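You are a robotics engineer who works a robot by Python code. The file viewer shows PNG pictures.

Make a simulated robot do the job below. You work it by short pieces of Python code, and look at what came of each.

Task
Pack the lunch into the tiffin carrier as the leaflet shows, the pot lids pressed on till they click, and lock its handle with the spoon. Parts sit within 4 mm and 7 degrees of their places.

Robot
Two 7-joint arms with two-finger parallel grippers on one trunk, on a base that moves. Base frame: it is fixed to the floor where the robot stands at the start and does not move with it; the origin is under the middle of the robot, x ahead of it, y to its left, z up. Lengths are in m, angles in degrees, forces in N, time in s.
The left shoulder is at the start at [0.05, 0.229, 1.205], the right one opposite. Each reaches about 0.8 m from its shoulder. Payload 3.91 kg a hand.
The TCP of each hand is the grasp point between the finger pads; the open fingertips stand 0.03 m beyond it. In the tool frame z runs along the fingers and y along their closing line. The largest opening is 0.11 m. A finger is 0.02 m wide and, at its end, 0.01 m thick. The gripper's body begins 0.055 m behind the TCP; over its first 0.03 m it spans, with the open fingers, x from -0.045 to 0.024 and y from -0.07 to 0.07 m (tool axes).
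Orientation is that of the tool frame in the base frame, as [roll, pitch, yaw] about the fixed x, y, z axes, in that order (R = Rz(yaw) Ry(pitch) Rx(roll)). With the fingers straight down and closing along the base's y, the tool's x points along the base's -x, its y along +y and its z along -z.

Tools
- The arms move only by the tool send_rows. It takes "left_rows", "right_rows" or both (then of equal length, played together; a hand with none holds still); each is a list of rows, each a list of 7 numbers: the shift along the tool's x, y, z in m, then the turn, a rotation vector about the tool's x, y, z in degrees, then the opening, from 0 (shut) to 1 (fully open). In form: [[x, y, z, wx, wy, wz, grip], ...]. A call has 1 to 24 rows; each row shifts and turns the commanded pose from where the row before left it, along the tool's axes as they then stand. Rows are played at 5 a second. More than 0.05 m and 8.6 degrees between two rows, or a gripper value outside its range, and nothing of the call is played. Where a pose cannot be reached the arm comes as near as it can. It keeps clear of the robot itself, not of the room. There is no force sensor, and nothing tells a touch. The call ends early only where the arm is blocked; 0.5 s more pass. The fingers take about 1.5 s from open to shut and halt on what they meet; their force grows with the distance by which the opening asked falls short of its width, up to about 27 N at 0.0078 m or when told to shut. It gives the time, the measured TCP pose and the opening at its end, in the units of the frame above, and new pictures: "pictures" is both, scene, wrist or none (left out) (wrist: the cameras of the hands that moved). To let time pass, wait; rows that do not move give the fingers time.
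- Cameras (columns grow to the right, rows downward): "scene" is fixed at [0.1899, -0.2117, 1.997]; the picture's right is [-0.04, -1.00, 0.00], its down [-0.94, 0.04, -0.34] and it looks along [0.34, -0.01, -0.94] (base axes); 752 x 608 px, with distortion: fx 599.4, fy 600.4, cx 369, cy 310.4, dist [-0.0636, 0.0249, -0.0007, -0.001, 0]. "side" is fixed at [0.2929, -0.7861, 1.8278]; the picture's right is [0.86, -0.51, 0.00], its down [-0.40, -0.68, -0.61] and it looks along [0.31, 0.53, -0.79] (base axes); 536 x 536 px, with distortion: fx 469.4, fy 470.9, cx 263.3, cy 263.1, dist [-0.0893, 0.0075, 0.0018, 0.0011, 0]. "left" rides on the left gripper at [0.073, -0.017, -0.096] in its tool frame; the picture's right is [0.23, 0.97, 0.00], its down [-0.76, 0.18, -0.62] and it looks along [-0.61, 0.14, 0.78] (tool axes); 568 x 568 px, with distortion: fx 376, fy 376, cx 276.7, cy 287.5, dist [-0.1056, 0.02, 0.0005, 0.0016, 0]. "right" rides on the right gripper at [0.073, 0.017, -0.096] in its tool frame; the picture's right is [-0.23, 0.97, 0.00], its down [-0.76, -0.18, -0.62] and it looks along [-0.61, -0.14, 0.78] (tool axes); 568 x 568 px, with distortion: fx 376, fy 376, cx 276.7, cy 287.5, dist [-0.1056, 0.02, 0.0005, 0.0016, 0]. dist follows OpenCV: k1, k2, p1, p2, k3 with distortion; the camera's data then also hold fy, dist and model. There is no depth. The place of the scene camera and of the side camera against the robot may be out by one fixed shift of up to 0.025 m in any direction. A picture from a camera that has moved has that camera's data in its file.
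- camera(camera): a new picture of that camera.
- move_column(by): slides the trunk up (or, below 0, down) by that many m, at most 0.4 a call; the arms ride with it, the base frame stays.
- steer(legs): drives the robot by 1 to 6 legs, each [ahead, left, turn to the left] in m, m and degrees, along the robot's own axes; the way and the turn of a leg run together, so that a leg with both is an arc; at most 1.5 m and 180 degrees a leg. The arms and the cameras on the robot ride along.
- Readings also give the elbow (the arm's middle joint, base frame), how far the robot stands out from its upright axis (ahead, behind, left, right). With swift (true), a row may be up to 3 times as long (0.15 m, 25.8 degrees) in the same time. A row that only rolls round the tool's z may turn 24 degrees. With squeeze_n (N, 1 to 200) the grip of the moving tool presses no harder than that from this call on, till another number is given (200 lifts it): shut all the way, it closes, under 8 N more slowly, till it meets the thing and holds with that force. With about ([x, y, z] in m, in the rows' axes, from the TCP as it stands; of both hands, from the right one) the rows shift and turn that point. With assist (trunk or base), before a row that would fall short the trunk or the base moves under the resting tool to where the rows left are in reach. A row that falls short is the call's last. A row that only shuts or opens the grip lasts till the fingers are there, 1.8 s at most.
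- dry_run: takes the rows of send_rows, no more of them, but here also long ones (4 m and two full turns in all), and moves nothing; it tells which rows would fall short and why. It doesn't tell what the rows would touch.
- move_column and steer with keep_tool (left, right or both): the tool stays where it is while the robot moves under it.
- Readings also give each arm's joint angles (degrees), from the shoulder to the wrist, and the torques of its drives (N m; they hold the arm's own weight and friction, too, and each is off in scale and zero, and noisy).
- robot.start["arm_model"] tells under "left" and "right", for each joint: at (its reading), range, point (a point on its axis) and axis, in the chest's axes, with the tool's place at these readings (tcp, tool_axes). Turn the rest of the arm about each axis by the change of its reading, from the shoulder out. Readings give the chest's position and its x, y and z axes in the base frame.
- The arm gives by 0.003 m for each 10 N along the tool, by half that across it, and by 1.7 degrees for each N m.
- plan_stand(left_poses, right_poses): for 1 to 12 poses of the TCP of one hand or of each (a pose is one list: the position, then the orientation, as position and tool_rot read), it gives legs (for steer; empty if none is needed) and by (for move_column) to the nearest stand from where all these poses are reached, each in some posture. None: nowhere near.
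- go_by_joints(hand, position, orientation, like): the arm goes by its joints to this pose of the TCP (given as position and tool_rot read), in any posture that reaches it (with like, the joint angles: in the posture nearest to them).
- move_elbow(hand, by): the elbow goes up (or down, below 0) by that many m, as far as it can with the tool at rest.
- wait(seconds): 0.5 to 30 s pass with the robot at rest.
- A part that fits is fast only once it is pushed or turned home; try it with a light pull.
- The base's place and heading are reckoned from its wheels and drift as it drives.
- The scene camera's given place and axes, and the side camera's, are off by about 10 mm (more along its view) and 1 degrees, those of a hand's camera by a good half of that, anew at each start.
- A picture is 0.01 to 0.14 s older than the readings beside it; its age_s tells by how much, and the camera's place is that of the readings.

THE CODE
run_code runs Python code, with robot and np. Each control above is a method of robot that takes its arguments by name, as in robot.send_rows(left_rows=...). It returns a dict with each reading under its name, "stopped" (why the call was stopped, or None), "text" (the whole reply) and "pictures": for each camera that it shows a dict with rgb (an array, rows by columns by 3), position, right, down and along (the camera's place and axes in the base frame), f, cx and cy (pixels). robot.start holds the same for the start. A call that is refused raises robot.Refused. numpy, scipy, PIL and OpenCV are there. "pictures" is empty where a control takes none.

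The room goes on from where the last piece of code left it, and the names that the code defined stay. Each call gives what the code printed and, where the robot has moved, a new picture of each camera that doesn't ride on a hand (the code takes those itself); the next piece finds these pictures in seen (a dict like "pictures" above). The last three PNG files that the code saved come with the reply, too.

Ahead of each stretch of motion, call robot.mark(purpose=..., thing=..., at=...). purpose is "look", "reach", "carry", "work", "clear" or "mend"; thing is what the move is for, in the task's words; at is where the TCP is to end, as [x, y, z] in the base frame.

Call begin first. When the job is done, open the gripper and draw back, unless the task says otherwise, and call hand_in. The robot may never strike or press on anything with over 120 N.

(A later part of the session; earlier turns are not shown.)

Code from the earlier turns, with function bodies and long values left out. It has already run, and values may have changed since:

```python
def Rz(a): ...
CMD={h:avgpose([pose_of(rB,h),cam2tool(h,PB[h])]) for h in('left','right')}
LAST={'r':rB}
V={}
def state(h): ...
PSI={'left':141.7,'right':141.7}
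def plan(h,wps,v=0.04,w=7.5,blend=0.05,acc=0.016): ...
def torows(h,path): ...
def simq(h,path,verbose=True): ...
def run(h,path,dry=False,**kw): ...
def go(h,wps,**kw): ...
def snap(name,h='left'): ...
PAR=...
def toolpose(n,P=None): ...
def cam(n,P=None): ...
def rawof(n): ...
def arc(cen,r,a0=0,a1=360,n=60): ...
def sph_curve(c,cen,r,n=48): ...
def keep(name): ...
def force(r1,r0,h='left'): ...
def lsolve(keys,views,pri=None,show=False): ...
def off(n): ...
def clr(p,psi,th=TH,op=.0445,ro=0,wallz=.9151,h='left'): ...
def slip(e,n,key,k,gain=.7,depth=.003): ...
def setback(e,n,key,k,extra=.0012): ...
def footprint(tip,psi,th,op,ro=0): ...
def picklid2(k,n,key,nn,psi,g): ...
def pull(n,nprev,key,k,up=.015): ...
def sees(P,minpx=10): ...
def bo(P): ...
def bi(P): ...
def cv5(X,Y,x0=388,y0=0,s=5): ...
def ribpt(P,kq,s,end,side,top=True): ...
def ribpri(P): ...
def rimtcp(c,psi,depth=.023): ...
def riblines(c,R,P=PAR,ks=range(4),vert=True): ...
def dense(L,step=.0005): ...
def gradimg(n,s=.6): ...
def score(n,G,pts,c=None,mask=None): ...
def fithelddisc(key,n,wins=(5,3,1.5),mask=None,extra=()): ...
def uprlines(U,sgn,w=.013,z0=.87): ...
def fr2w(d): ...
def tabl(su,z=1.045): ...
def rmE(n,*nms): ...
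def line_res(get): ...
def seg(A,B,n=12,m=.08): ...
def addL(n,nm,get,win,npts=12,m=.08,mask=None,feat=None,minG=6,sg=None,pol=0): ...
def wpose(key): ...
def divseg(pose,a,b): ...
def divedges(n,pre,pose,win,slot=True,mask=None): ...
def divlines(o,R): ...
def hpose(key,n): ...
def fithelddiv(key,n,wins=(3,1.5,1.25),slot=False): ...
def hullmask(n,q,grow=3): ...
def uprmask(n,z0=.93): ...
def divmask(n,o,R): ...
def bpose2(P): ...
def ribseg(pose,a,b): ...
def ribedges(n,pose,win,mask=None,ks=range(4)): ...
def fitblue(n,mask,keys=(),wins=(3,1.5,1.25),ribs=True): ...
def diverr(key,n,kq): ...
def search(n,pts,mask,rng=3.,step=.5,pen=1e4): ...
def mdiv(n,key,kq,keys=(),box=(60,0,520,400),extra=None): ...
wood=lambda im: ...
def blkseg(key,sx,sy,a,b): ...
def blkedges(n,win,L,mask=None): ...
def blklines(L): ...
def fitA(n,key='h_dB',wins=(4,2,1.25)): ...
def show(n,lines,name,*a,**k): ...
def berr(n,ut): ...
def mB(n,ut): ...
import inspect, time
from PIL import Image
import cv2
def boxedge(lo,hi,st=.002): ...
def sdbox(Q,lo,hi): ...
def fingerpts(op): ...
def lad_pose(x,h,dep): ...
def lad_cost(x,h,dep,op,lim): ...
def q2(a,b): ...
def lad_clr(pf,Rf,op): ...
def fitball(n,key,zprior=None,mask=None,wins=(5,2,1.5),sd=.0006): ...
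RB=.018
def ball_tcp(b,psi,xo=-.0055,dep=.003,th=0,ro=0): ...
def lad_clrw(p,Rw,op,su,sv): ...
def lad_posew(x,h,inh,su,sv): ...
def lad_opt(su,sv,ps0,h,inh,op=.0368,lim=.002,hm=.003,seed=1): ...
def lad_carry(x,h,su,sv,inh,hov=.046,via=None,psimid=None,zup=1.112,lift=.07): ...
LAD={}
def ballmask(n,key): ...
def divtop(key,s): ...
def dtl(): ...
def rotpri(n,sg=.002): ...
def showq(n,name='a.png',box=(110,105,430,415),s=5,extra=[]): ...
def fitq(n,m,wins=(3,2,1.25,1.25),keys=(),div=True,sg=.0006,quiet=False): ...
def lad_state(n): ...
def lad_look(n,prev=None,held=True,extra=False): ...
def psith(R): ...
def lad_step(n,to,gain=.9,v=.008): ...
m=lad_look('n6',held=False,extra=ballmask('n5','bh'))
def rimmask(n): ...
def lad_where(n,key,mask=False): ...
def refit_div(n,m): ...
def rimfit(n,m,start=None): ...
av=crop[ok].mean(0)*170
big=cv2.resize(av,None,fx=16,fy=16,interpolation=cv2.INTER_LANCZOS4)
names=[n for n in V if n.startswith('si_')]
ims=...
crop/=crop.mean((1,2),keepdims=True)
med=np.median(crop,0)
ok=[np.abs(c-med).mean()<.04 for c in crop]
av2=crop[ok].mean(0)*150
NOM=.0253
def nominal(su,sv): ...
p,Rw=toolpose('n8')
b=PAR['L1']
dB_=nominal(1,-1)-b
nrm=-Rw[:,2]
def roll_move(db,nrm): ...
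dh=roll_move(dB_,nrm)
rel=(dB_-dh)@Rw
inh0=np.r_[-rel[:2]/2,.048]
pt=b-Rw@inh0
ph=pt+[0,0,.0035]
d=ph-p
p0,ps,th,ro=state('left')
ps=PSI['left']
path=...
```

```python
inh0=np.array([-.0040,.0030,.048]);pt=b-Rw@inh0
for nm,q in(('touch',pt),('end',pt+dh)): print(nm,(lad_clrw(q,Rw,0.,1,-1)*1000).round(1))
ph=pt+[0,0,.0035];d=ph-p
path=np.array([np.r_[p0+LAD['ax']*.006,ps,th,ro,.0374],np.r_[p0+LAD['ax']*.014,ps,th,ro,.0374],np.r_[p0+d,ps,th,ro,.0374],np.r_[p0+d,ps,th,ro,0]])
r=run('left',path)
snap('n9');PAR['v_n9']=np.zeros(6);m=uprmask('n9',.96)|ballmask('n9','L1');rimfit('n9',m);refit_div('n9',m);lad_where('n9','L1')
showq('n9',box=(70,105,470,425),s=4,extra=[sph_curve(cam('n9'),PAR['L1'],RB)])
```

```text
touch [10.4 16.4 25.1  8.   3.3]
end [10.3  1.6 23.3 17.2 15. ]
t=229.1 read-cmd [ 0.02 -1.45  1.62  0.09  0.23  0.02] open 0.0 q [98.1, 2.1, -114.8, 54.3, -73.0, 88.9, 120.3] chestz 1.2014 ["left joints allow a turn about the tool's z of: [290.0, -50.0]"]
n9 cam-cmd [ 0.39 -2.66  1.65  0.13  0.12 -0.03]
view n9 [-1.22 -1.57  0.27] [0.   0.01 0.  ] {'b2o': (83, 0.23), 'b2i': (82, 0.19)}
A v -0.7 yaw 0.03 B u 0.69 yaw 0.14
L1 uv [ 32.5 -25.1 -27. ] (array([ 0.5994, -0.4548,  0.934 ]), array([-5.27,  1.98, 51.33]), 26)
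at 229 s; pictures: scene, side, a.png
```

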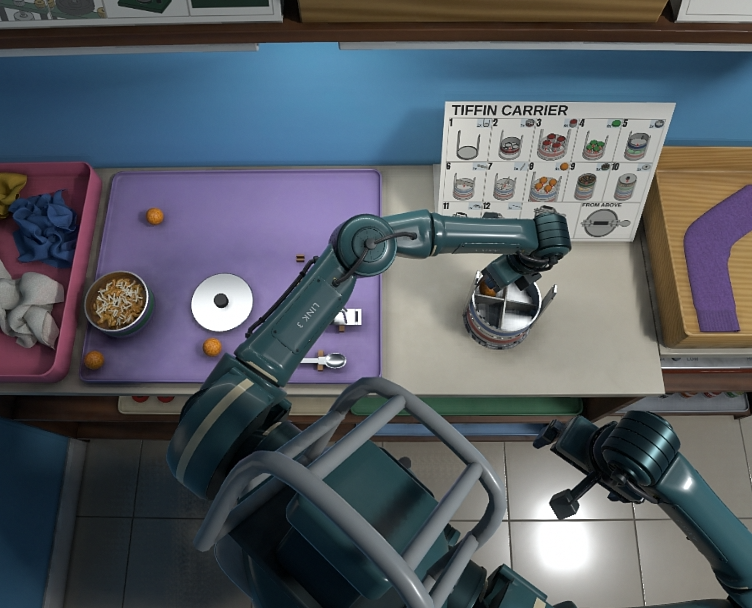

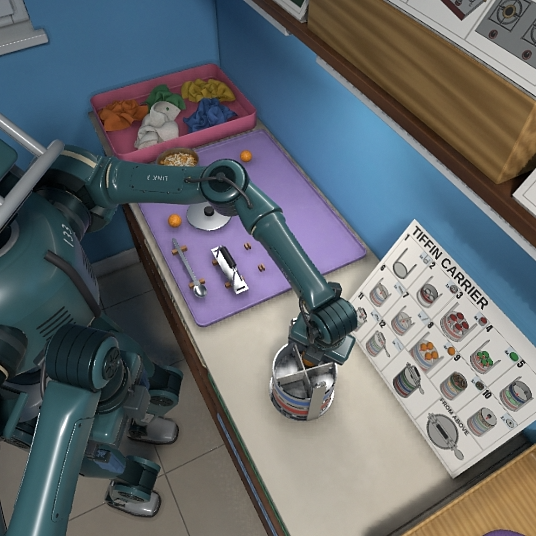

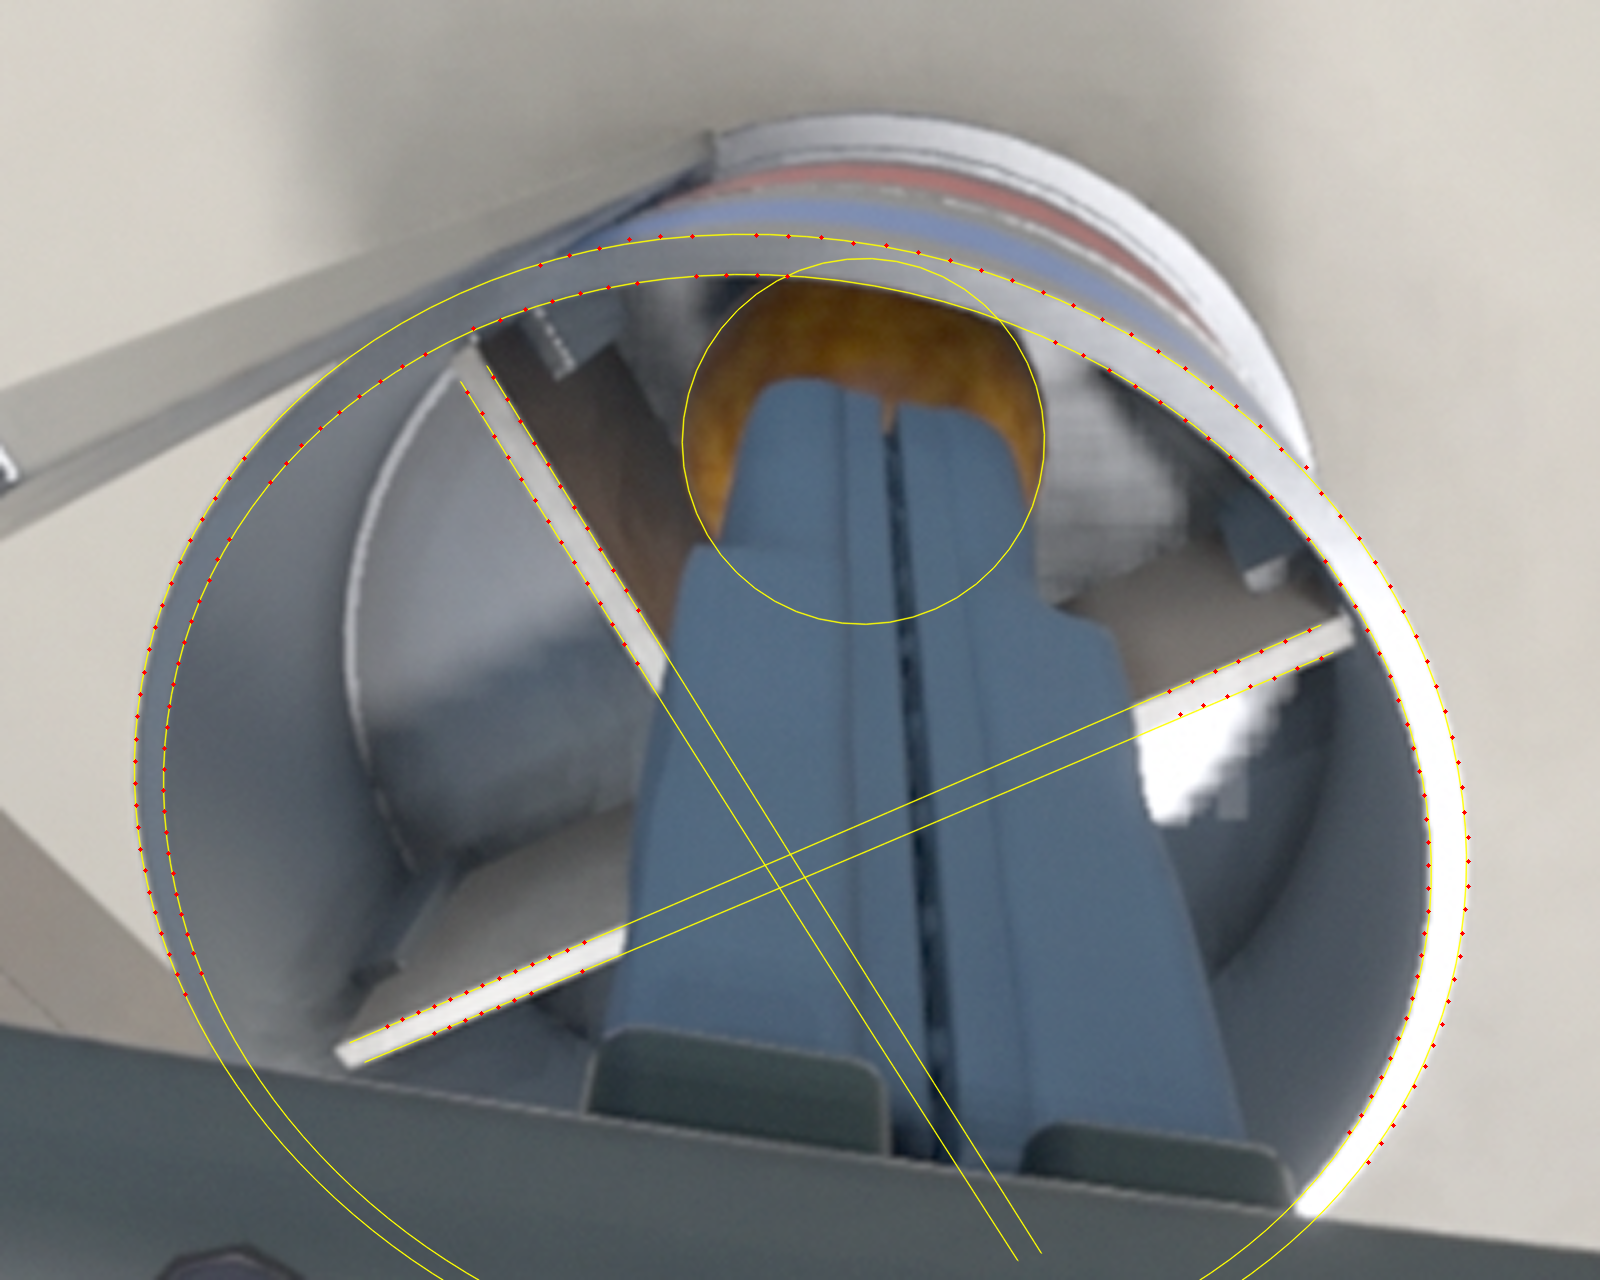

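```python
print(off('n9')*1000,PAR['divh'])
r0=LAST['r'];r=go('left',[dict(d=[0,0,-.005],v=.004)]);print(force(r,r0))
snap('n10');PAR['v_n10']=np.zeros(6);m=uprmask('n10',.96)|ballmask('n10','L1');rimfit('n10',m);lad_where('n10','L1');print(off('n10')*1000)
showq('n10',box=(70,105,470,425),s=4,extra=[sph_curve(cam('n10'),PAR['L1'],RB)])
```

```text
[ 1.07638161  2.93492223 -1.35986223] [0.0352]
t=230.0 read-cmd [-0.88 -2.05  2.12  0.06  0.09 -0.  ] open 0.0 q [97.8, 2.2, -114.9, 54.7, -73.2, 88.4, 120.7] chestz 1.2014 ["left joints allow a turn about the tool's z of: [290.0, -50.0]"]
[-0.9 -0.6  4.1]
n10 cam-cmd [-0.78 -2.78  3.3   0.08  0.02  0.03]
view n10 [-1.62 -0.75  0.87] [0.   0.01 0.  ] {'b2o': (80, 0.24), 'b2i': (83, 0.2)}
L1 uv [ 32.9 -25.2 -27. ] (array([ 0.5996, -0.4545,  0.934 ]), array([-3.73,  2.23, 47.78]), 27)
[ 2.16786159  2.36193115 -2.67437186]
at 230 s; pictures: scene, side, a.png
```

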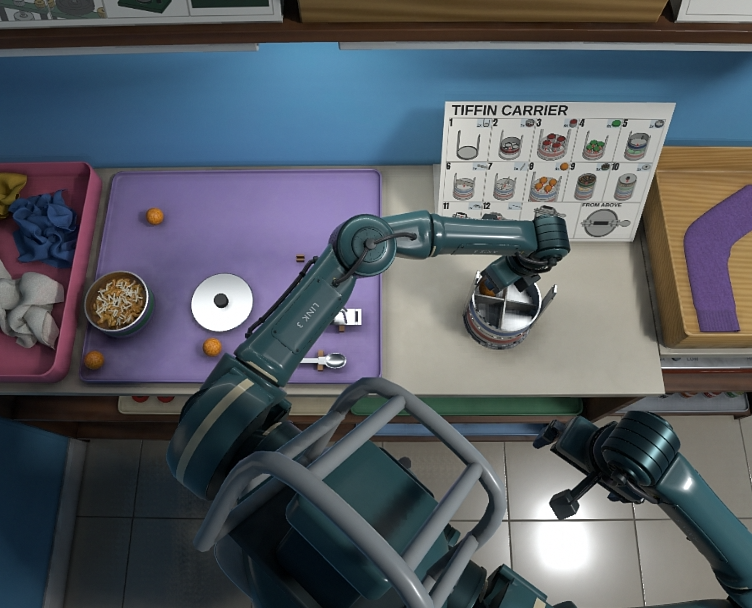

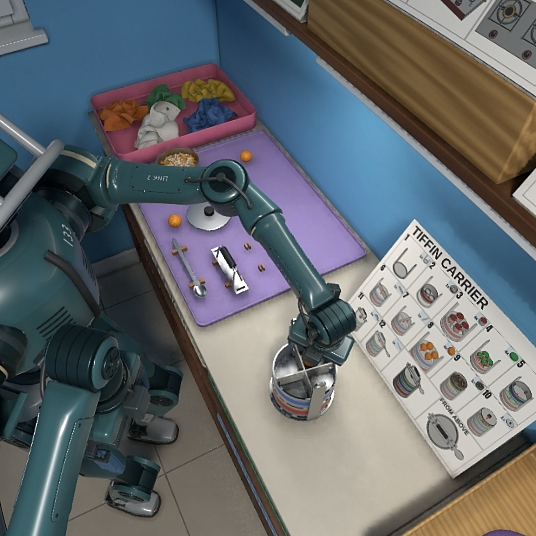

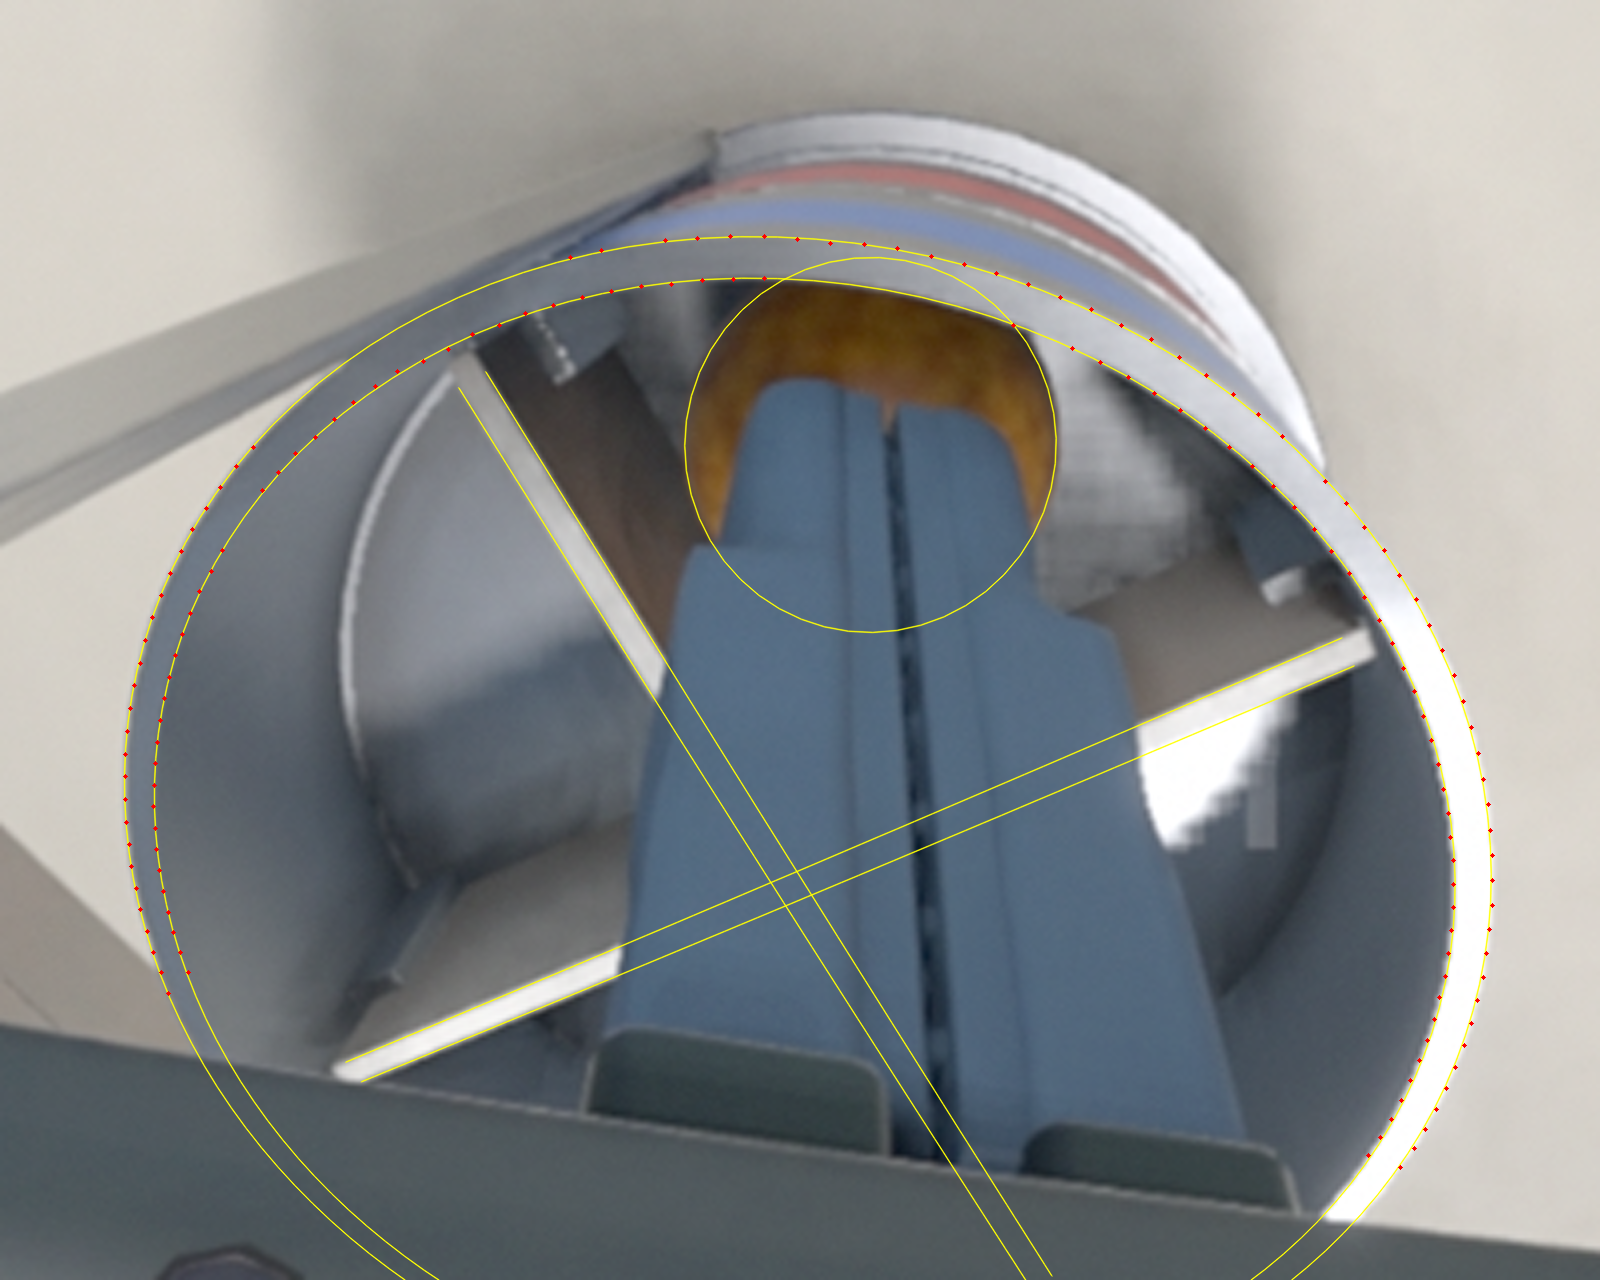

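```python
dB_=nominal(1,-1)-PAR['L1'];dB_[2]=0;dh=roll_move(dB_*.95,nrm);print(dh*1000)
r0=LAST['r'];r=go('left',[dict(d=dh*.1+[0,0,-.0008],v=.003,b=.001),dict(d=dh*.9,v=.004)],acc=.006);print(force(r,r0))
PAR['L1']=PAR['L1']+dB_*.9
snap('n11');PAR['v_n11']=np.zeros(6);m=uprmask('n11',.96)|ballmask('n11','L1');rimfit('n11',m);lad_where('n11','L1');print(off('n11')*1000)
showq('n11',box=(70,80,470,400),s=4,extra=[sph_curve(cam('n11'),PAR['L1'],RB)])
```

```text
[ -3.04761063 -13.88278124  -1.76514134]
t=231.1 read-cmd [ 0.57 -4.06  3.59  0.2   0.06  0.02] open 0.0 q [96.4, -1.5, -114.7, 48.5, -73.1, 89.5, 118.7] chestz 1.2014 ["left joints allow a turn about the tool's z of: [290.0, -50.0]"]
[-0.2  0.6  3.9]
n11 cam-cmd [-0.71 -3.23  3.19  0.24  0.03 -0.06]
view n11 [-1.91 -1.04  1.63] [0.01 0.01 0.  ] {'b2o': (86, 0.22), 'b2i': (99, 0.19)}
L1 uv [ 25.4 -25.6 -27. ] (array([ 0.5982, -0.4619,  0.934 ]), array([ 1.74, -3.24, 48.32]), 46)
[ 1.95286615  3.47055324 -3.89433463]
at 231 s; pictures: scene, side, a.png
```

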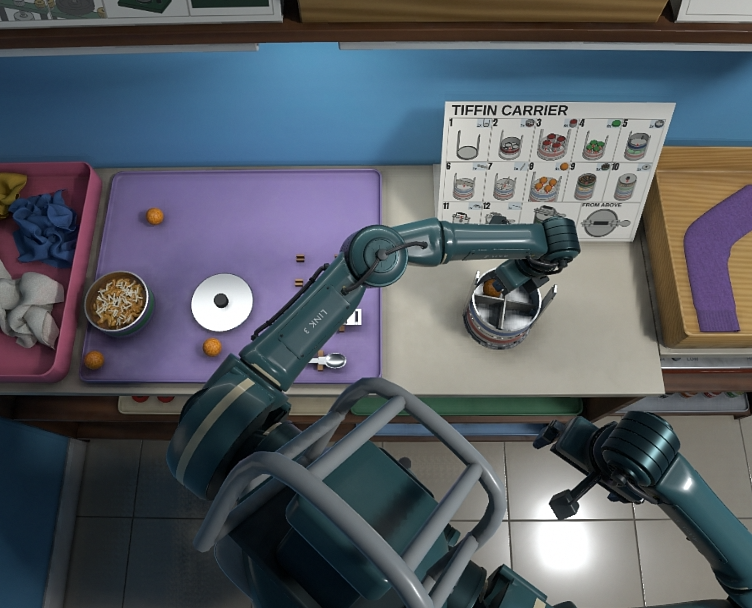

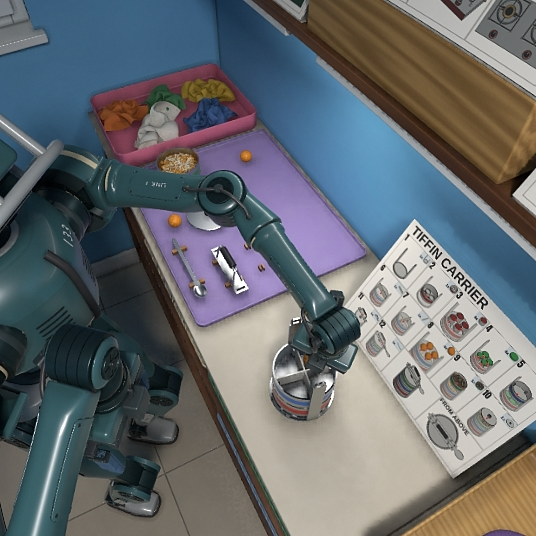

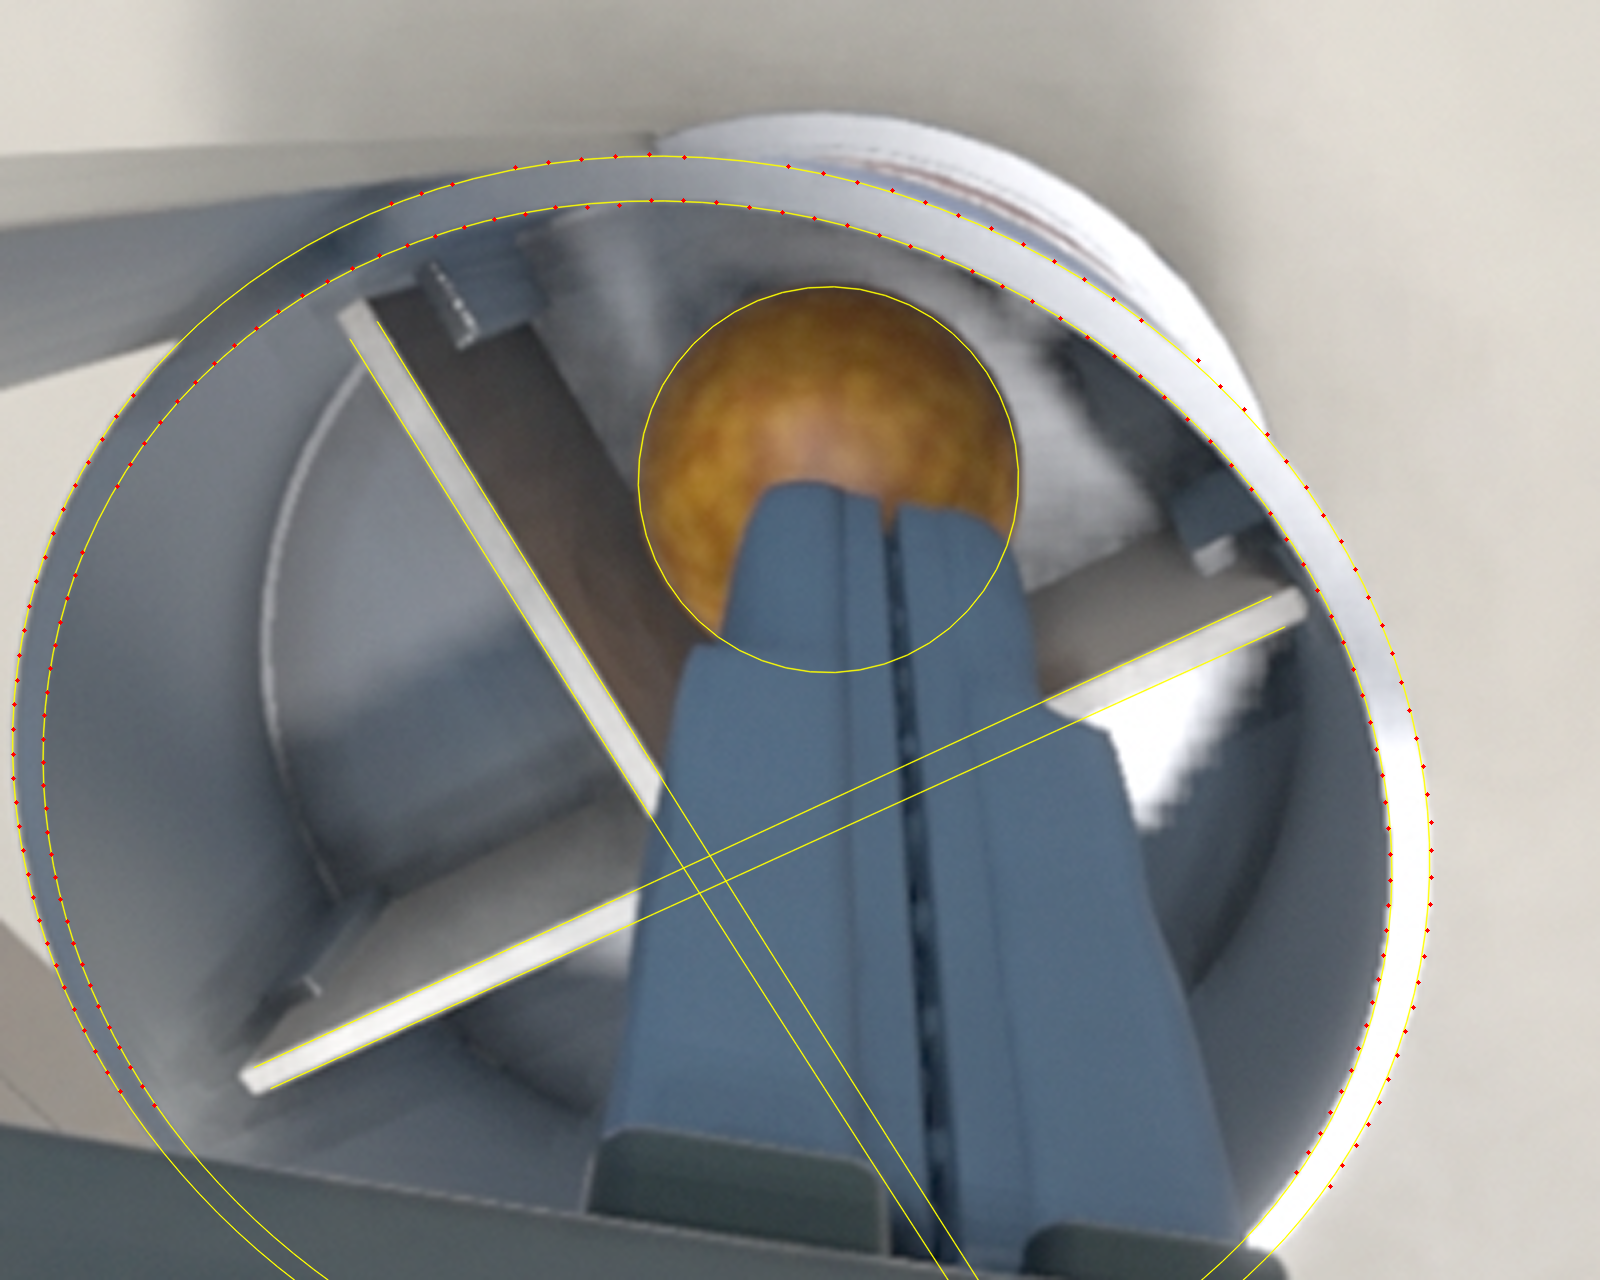

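```python
PLACED=['L1']
XB=-.0073
def lad_reach(b,psi,hov=.032,g=.052,via=None,psimid=None,zup=1.10,first=None,thing='laddoo',pe=None,th=0):
    p0=CMD['left'][0];ps0=PSI['left'];pe=ball_tcp(b,psi,XB,.0025) if pe is None else pe
    robot.mark(purpose='clear',thing='laddoo',at=list(map(float,np.r_[p0[:2],zup])))
    up=([] if first is None else [dict(d=first,v=.008,b=.003)])+[dict(p=np.r_[p0[:2]+(0 if first is None else first[:2]),p0[2]+.035],v=.025),dict(p=np.r_[p0[:2]+(0 if first is None else first[:2]),zup],v=.04,b=.018)]
    mid=np.r_[(p0[:2]*.6+pe[:2]*.4) if via is None else via,zup+.01]
    rest=[dict(p=mid,psi=ps0*.6+psi*.4 if psimid is None else psimid,th=th,ro=0,b=.08),dict(p=pe+[0,0,hov+.055],psi=psi,g=g,b=.045),dict(p=pe+[0,0,hov],v=.025)]
    path=plan('left',up+rest,v=.047,w=8.3,acc=.02)
    cl=np.array([clr(k[:3],k[3],k[4],k[6],k[5],.961) for k in np.vstack([np.linspace(a,b_,4) for a,b_ in zip(path[:-1],path[1:])])]);print('clear',cl.min(0))
    simq('left',path);LAD['pe']=pe;LAD['thing']=thing;return path
path=lad_reach(PAR['P_O2'],338)
```

```text
clear [26.  23.4 72.9 16.7]
rows 18 err 0.0023 minmargin [45. 12. 32.  0. 57. 11. 52.] end [ 104.  135. -115.  140. -107.   88.   24.]
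at 231 s; pictures: none, as the robot has not moved
```

```python
q=simq('left',path,False);print(np.c_[path[:,:6].round(3),q.round(0)][8:])
print(robot.dry_run(left_rows=torows('left',path))['text'])
print([ (j['range']) for j in robot.start['arm_model']['left']['joints']] if 'joints' in robot.start['arm_model']['left'] else robot.start['arm_model']['left'])
```

```text
[[   0.565   -0.224    1.098  368.349   -0.387    0.342  122.      56.    -111.     121.     -72.      87.     108.   ]
 [   0.559   -0.179    1.086  363.966   -0.004    0.003  123.      66.    -112.     128.     -75.      89.     102.   ]
 [   0.553   -0.135    1.072  359.66     0.       0.     124.      77.    -114.     134.     -78.      92.      94.   ]
 [   0.548   -0.091    1.057  355.356    0.       0.     125.      88.    -115.     139.     -82.      96.      85.   ]
 [   0.542   -0.048    1.042  351.052    0.       0.     124.     101.    -114.     143.     -86.     101.      73.   ]
 [   0.536   -0.004    1.028  346.748    0.       0.     121.     114.    -111.     144.     -91.     104.      58.   ]
 [   0.53     0.04     1.013  342.443    0.       0.     114.     125.    -105.     144.     -94.     103.      41.   ]
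 [   0.526    0.074    0.991  339.073    0.       0.     109.     133.    -105.     142.     -99.      99.      28.   ]
 [   0.525    0.085    0.962  338.041    0.       0.     106.     135.    -110.     141.    -104.      93.      23.   ]
 [   0.524    0.085    0.943  338.       0.       0.     104.     135.    -115.     140.    -107.      88.      24.   ]]
left hand would fall short: row 15 (row 15: joint 4 at its end (1 is at the shoulder); short by 0.047 m and 4.0 degrees; another posture of the arm reaches the last pose; with assist the robot looks for a place from which the rows are in reach)
{'at': [123.74, 37.91, -97.52, 99.0, -61.68, 99.05, -118.28], 'range': [[-66.0, 170.0], [-23.0, 147.0], [-147.0, 147.0], [2.0, 144.0], [-164.0, 164.0], [-115.0, 115.0], [-172.0, 172.0]], 'point': [[0.05, 0.1646, 0.0], [0.05, 0.229, 0.0], [0.111, 0.2861, 0.0408], [0.265, 0.4038, 0.1404], [0.3248, 0.3301, 0.165], [0.4206, 0.1529, 0.1972], [0.4206, 0.1529, 0.1422]], 'axis': [[0.0, -1.0, 0.0], [-0.5554, 0.0, 0.8316], [-0.6561, -0.6144, -0.4382], [0.4838, 0.1032, -0.8691], [-0.4694, 0.8687, -0.1581], [0.8798, 0.4754, 0.0003], [-0.0006, 0.0006, 1.0]], 'slides': [False, False, False, False, False, False, False], 'tcp': [0.4207, 0.1528, 0.0072], 'tool_axes': [[-1.0, -0.0018, -0.0006], [-0.0018, 1.0, -0.0006], [0.0006, -0.0006, -1.0]]}
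at 231 s; pictures: scene, side
```

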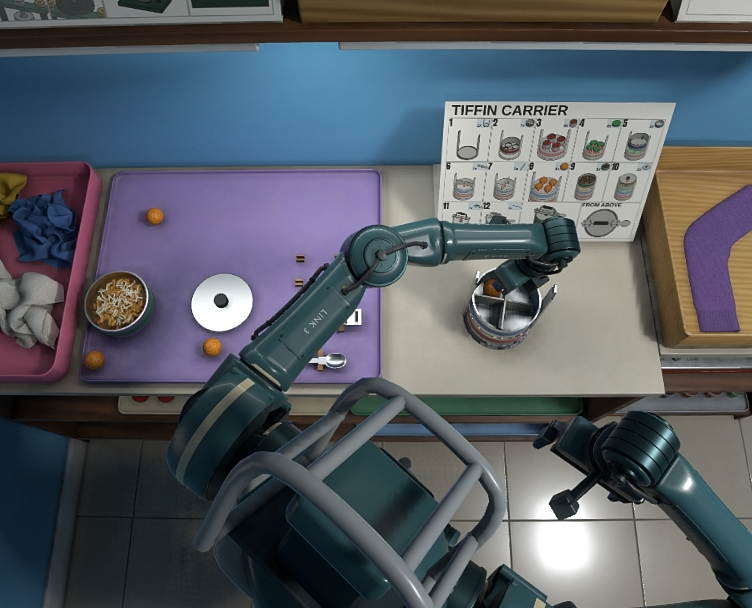

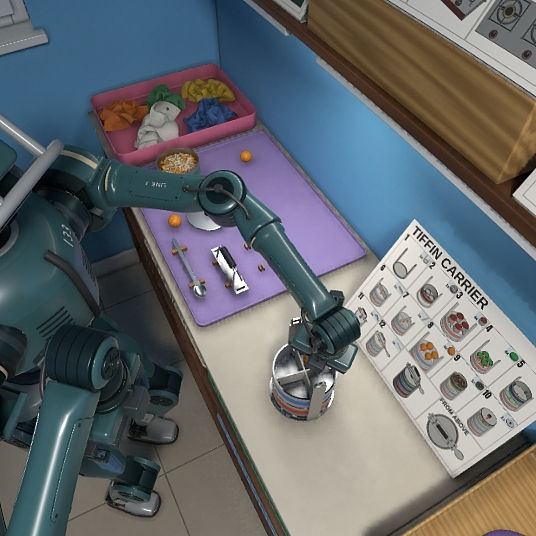

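```python
def lad_reach(b,psi,hov=.032,g=.052,vias=(),zup=1.10,first=None,thing='laddoo',pe=None,th=0,ro=0,top=.055):
    p0=CMD['left'][0];ps0=PSI['left'];pe=ball_tcp(b,psi,XB,.0025,th,ro) if pe is None else pe
    xy=p0[:2]+(0 if first is None else first[:2])
    up=([] if first is None else [dict(d=first,v=.008,b=.003)])+[dict(p=np.r_[xy,p0[2]+.035],v=.025),dict(p=np.r_[xy,zup],v=.04,b=.018)]
    rest=[dict(p=np.array(v[:3]),psi=v[3],th=th,ro=ro,b=.1) for v in vias]+[dict(p=pe+[0,0,hov+top],psi=psi,th=th,ro=ro,g=g,b=.045),dict(p=pe+[0,0,hov],v=.025)]
    path=plan('left',up+rest,v=.047,w=8.3,acc=.02)
    cl=np.array([clr(k[:3],k[3],k[4],k[6],k[5],.961) for k in np.vstack([np.linspace(a,b_,4) for a,b_ in zip(path[:-1],path[1:])])]);print('clear',cl.min(0))
    simq('left',path);LAD['pe']=pe;LAD['thing']=thing;LAD['pk']=(psi,th,ro)
    if len(path)<=24: print(robot.dry_run(left_rows=torows('left',path))['text'])
    return path
path=lad_reach(PAR['P_O2'],350,th=12,vias=[(.615,-.30,1.11,378),(.60,-.03,1.03,358)],top=.04)
```

```text
clear [27.9 23.4 72.8 16.6]
rows 18 err 0.0 minmargin [55. 22. 33. 11. 67. 12. 53.] end [ 102.  125. -114.  132.  -97.   93.   37.]
every row is in reach
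at 231 s; pictures: scene, side
```

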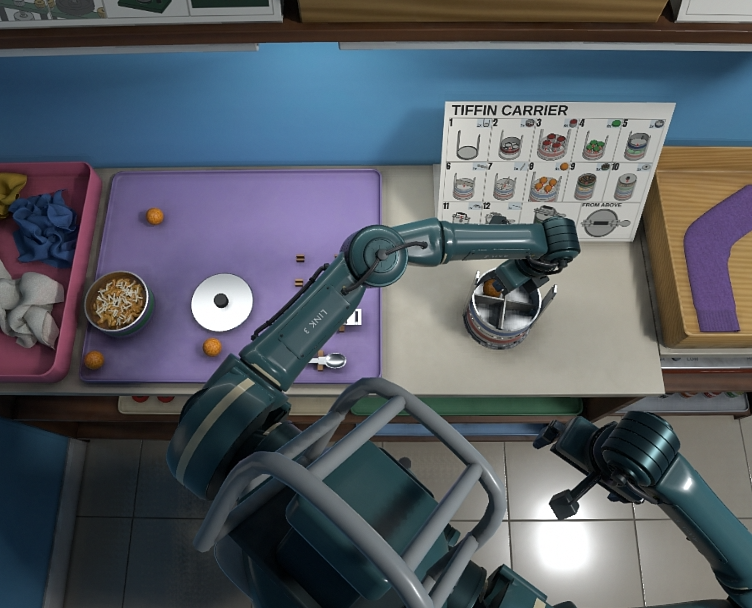

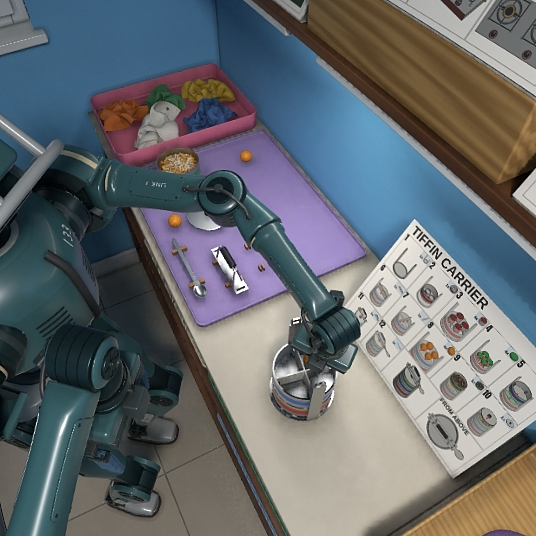

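```python
def lad_hover(path,n,key,b):
    robot.mark(purpose='reach',thing='laddoo',at=list(map(float,LAD['pe'])))
    r=run('left',path)
    snap(n);PAR['v_'+n]=np.zeros(6);PAR[key]=np.array(b).copy();print(fitball(n,key,wins=(8,4,2,1.5)));print(fitball(n,key,.8833,sd=.0006),off(n)*1000)
    show(n,[sph_curve(cam(n),PAR[key],RB)],'a.png',s=2)
lad_hover(path,'o0','b2',PAR['P_O2'])
```

```text
t=235.2 read-cmd [-1.97  0.15  3.   -0.18  0.13 -0.16] open 0.0515 q [95.8, 123.8, -110.6, 132.2, -95.5, 90.0, 37.7] chestz 1.2054 ["left joints allow a turn about the tool's z of: [210.0, -130.0]"]
o0 cam-cmd [-1.79 -0.04  2.3  -0.14  0.14 -0.05]
(array([0.5184, 0.0901, 0.882 ]), array([ 1.51, -2.59, 61.36]), 68)
(array([0.5185, 0.0901, 0.8822]), array([ 1.61, -2.61, 61.14]), 69) [ 1.25251576 -0.03682546 -1.76625532]
at 235 s; pictures: scene, side, a.png
```

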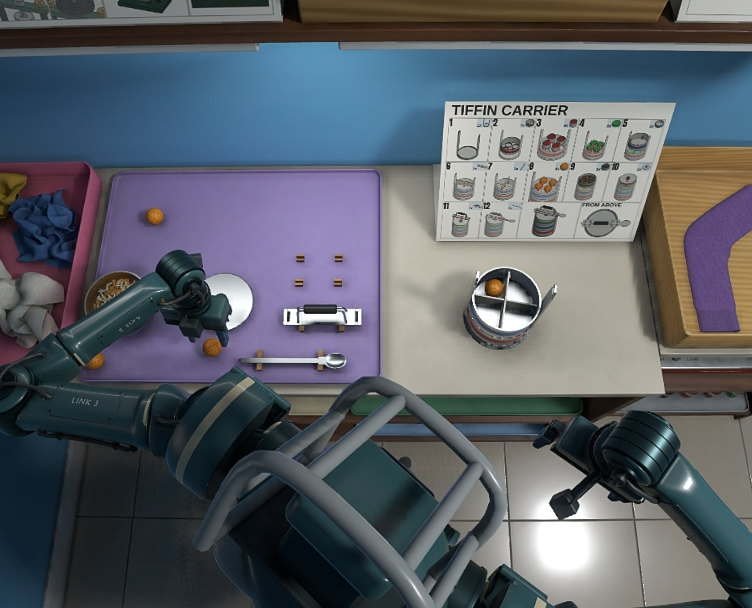

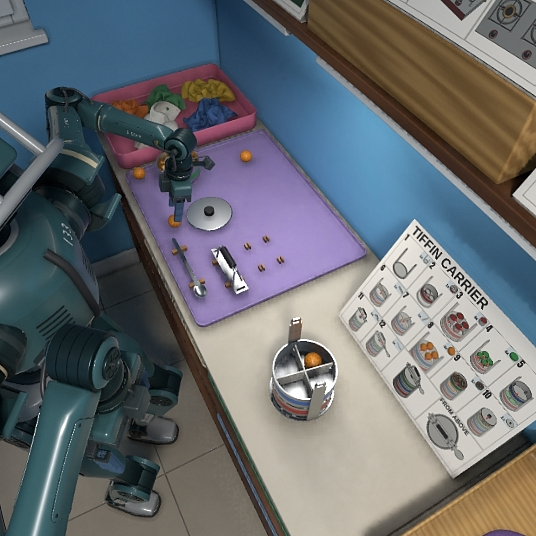

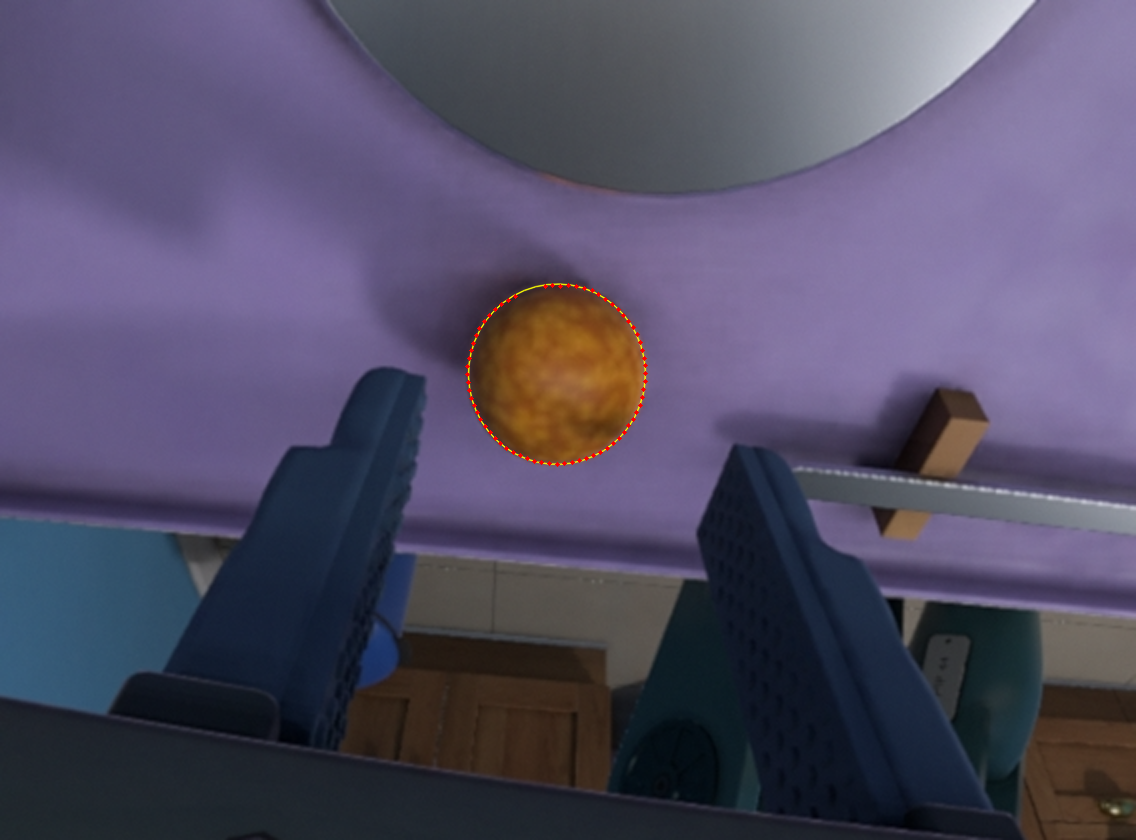

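```python
keep('o0')
def lad_down(n,key,n2,dep=.0025):
    p,Rw=toolpose(n);d=PAR[key]-Rw@np.array([XB,0,.03-dep])-p;print(d*1000)
    r=go('left',[dict(d=d,g=.045,v=.014)],acc=.012)
    snap(n2);PAR['v_'+n2]=np.zeros(6);rmE(n,key);print(fitball(n2,key),off(n2)*1000)
    show(n2,[sph_curve(cam(n2),PAR[key],RB)],'a.png',s=2)
lad_down('o0','b2','o1')
```

```text
[  2.09176728   2.20661308 -34.76206907]
t=236.1 read-cmd [-3.16 -2.16  2.56 -0.03  0.41 -0.08] open 0.0453 q [94.7, 121.5, -116.9, 129.8, -99.1, 83.7, 37.9] chestz 1.2016 ["left joints allow a turn about the tool's z of: [210.0, -130.0]"]
o1 cam-cmd [-3.8  -2.9   3.2  -0.09  0.22 -0.15]
(array([0.5179, 0.0902, 0.8816]), array([-6.96, -1.83, 28.31]), 62) [ 2.31875292  1.68663684 -1.91901629]
at 236 s; pictures: scene, side, a.png
```

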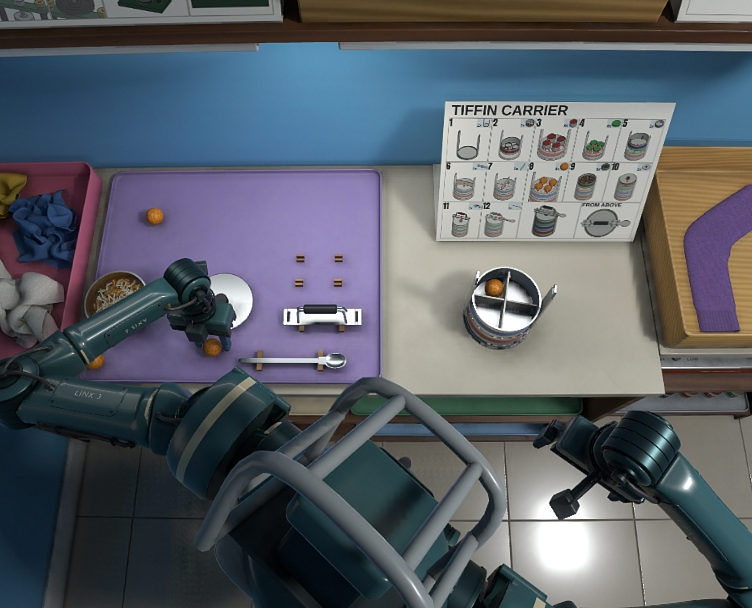

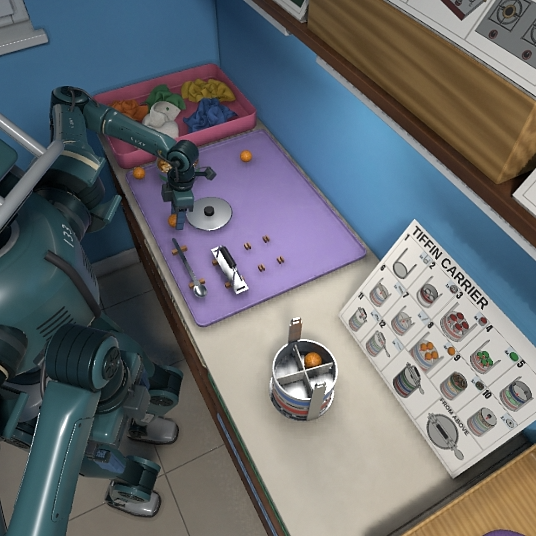

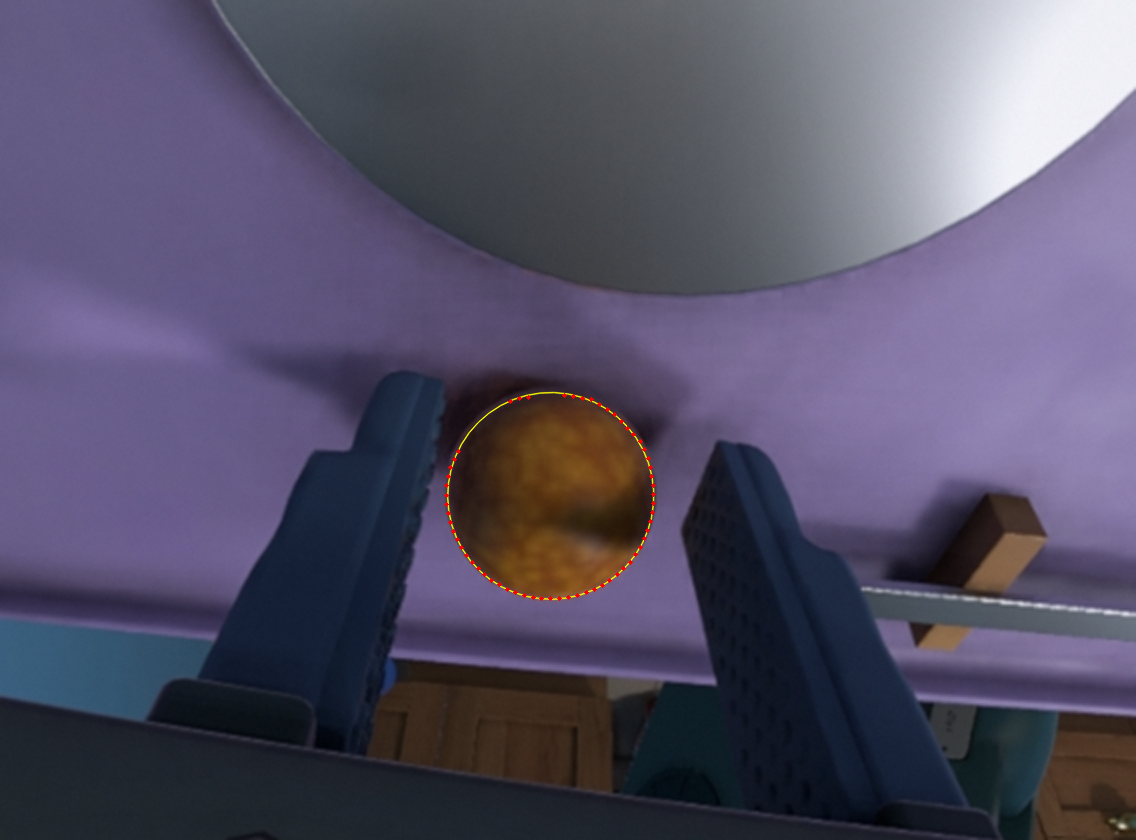

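```python
def lad_close(n,key,n2,corr):
    p,ps,th,ro=state('left');ps=PSI['left'];d=CMD['left'][1]@np.array(corr)
    rows=[np.r_[p+d,ps,th,ro,0]] if np.linalg.norm(d)==0 else [np.r_[p+d,ps,th,ro,.042],np.r_[p+d,ps,th,ro,0]]
    r=run('left',np.array(rows),squeeze_n=9)
    snap(n2);PAR['v_'+n2]=np.zeros(6);rmE(n,key);print(fitball(n2,key),off(n2)*1000);rmE(n2,key)
    show(n2,[sph_curve(cam(n2),PAR[key],RB)],'a.png',box=(180,160,400,340),s=5,g=.7)
lad_close('o1','b2','o2',[.0005,-.0018,.0005])
```

```text
t=237.2 read-cmd [-3.95 -3.96  1.75 -0.06  0.21  0.22] open 0.035 q [94.6, 121.4, -117.0, 129.4, -99.1, 83.5, 37.9] chestz 1.2016 ["left joints allow a turn about the tool's z of: [210.0, -130.0]"]
o2 cam-cmd [-3.49 -4.43  2.28 -0.14  0.15  0.25]
(array([0.5168, 0.0889, 0.8811]), array([-8.42,  0.27, 27.85]), 44) [ 2.47936776  2.79688134 -1.34408923]
at 237 s; pictures: scene, side, a.png
```

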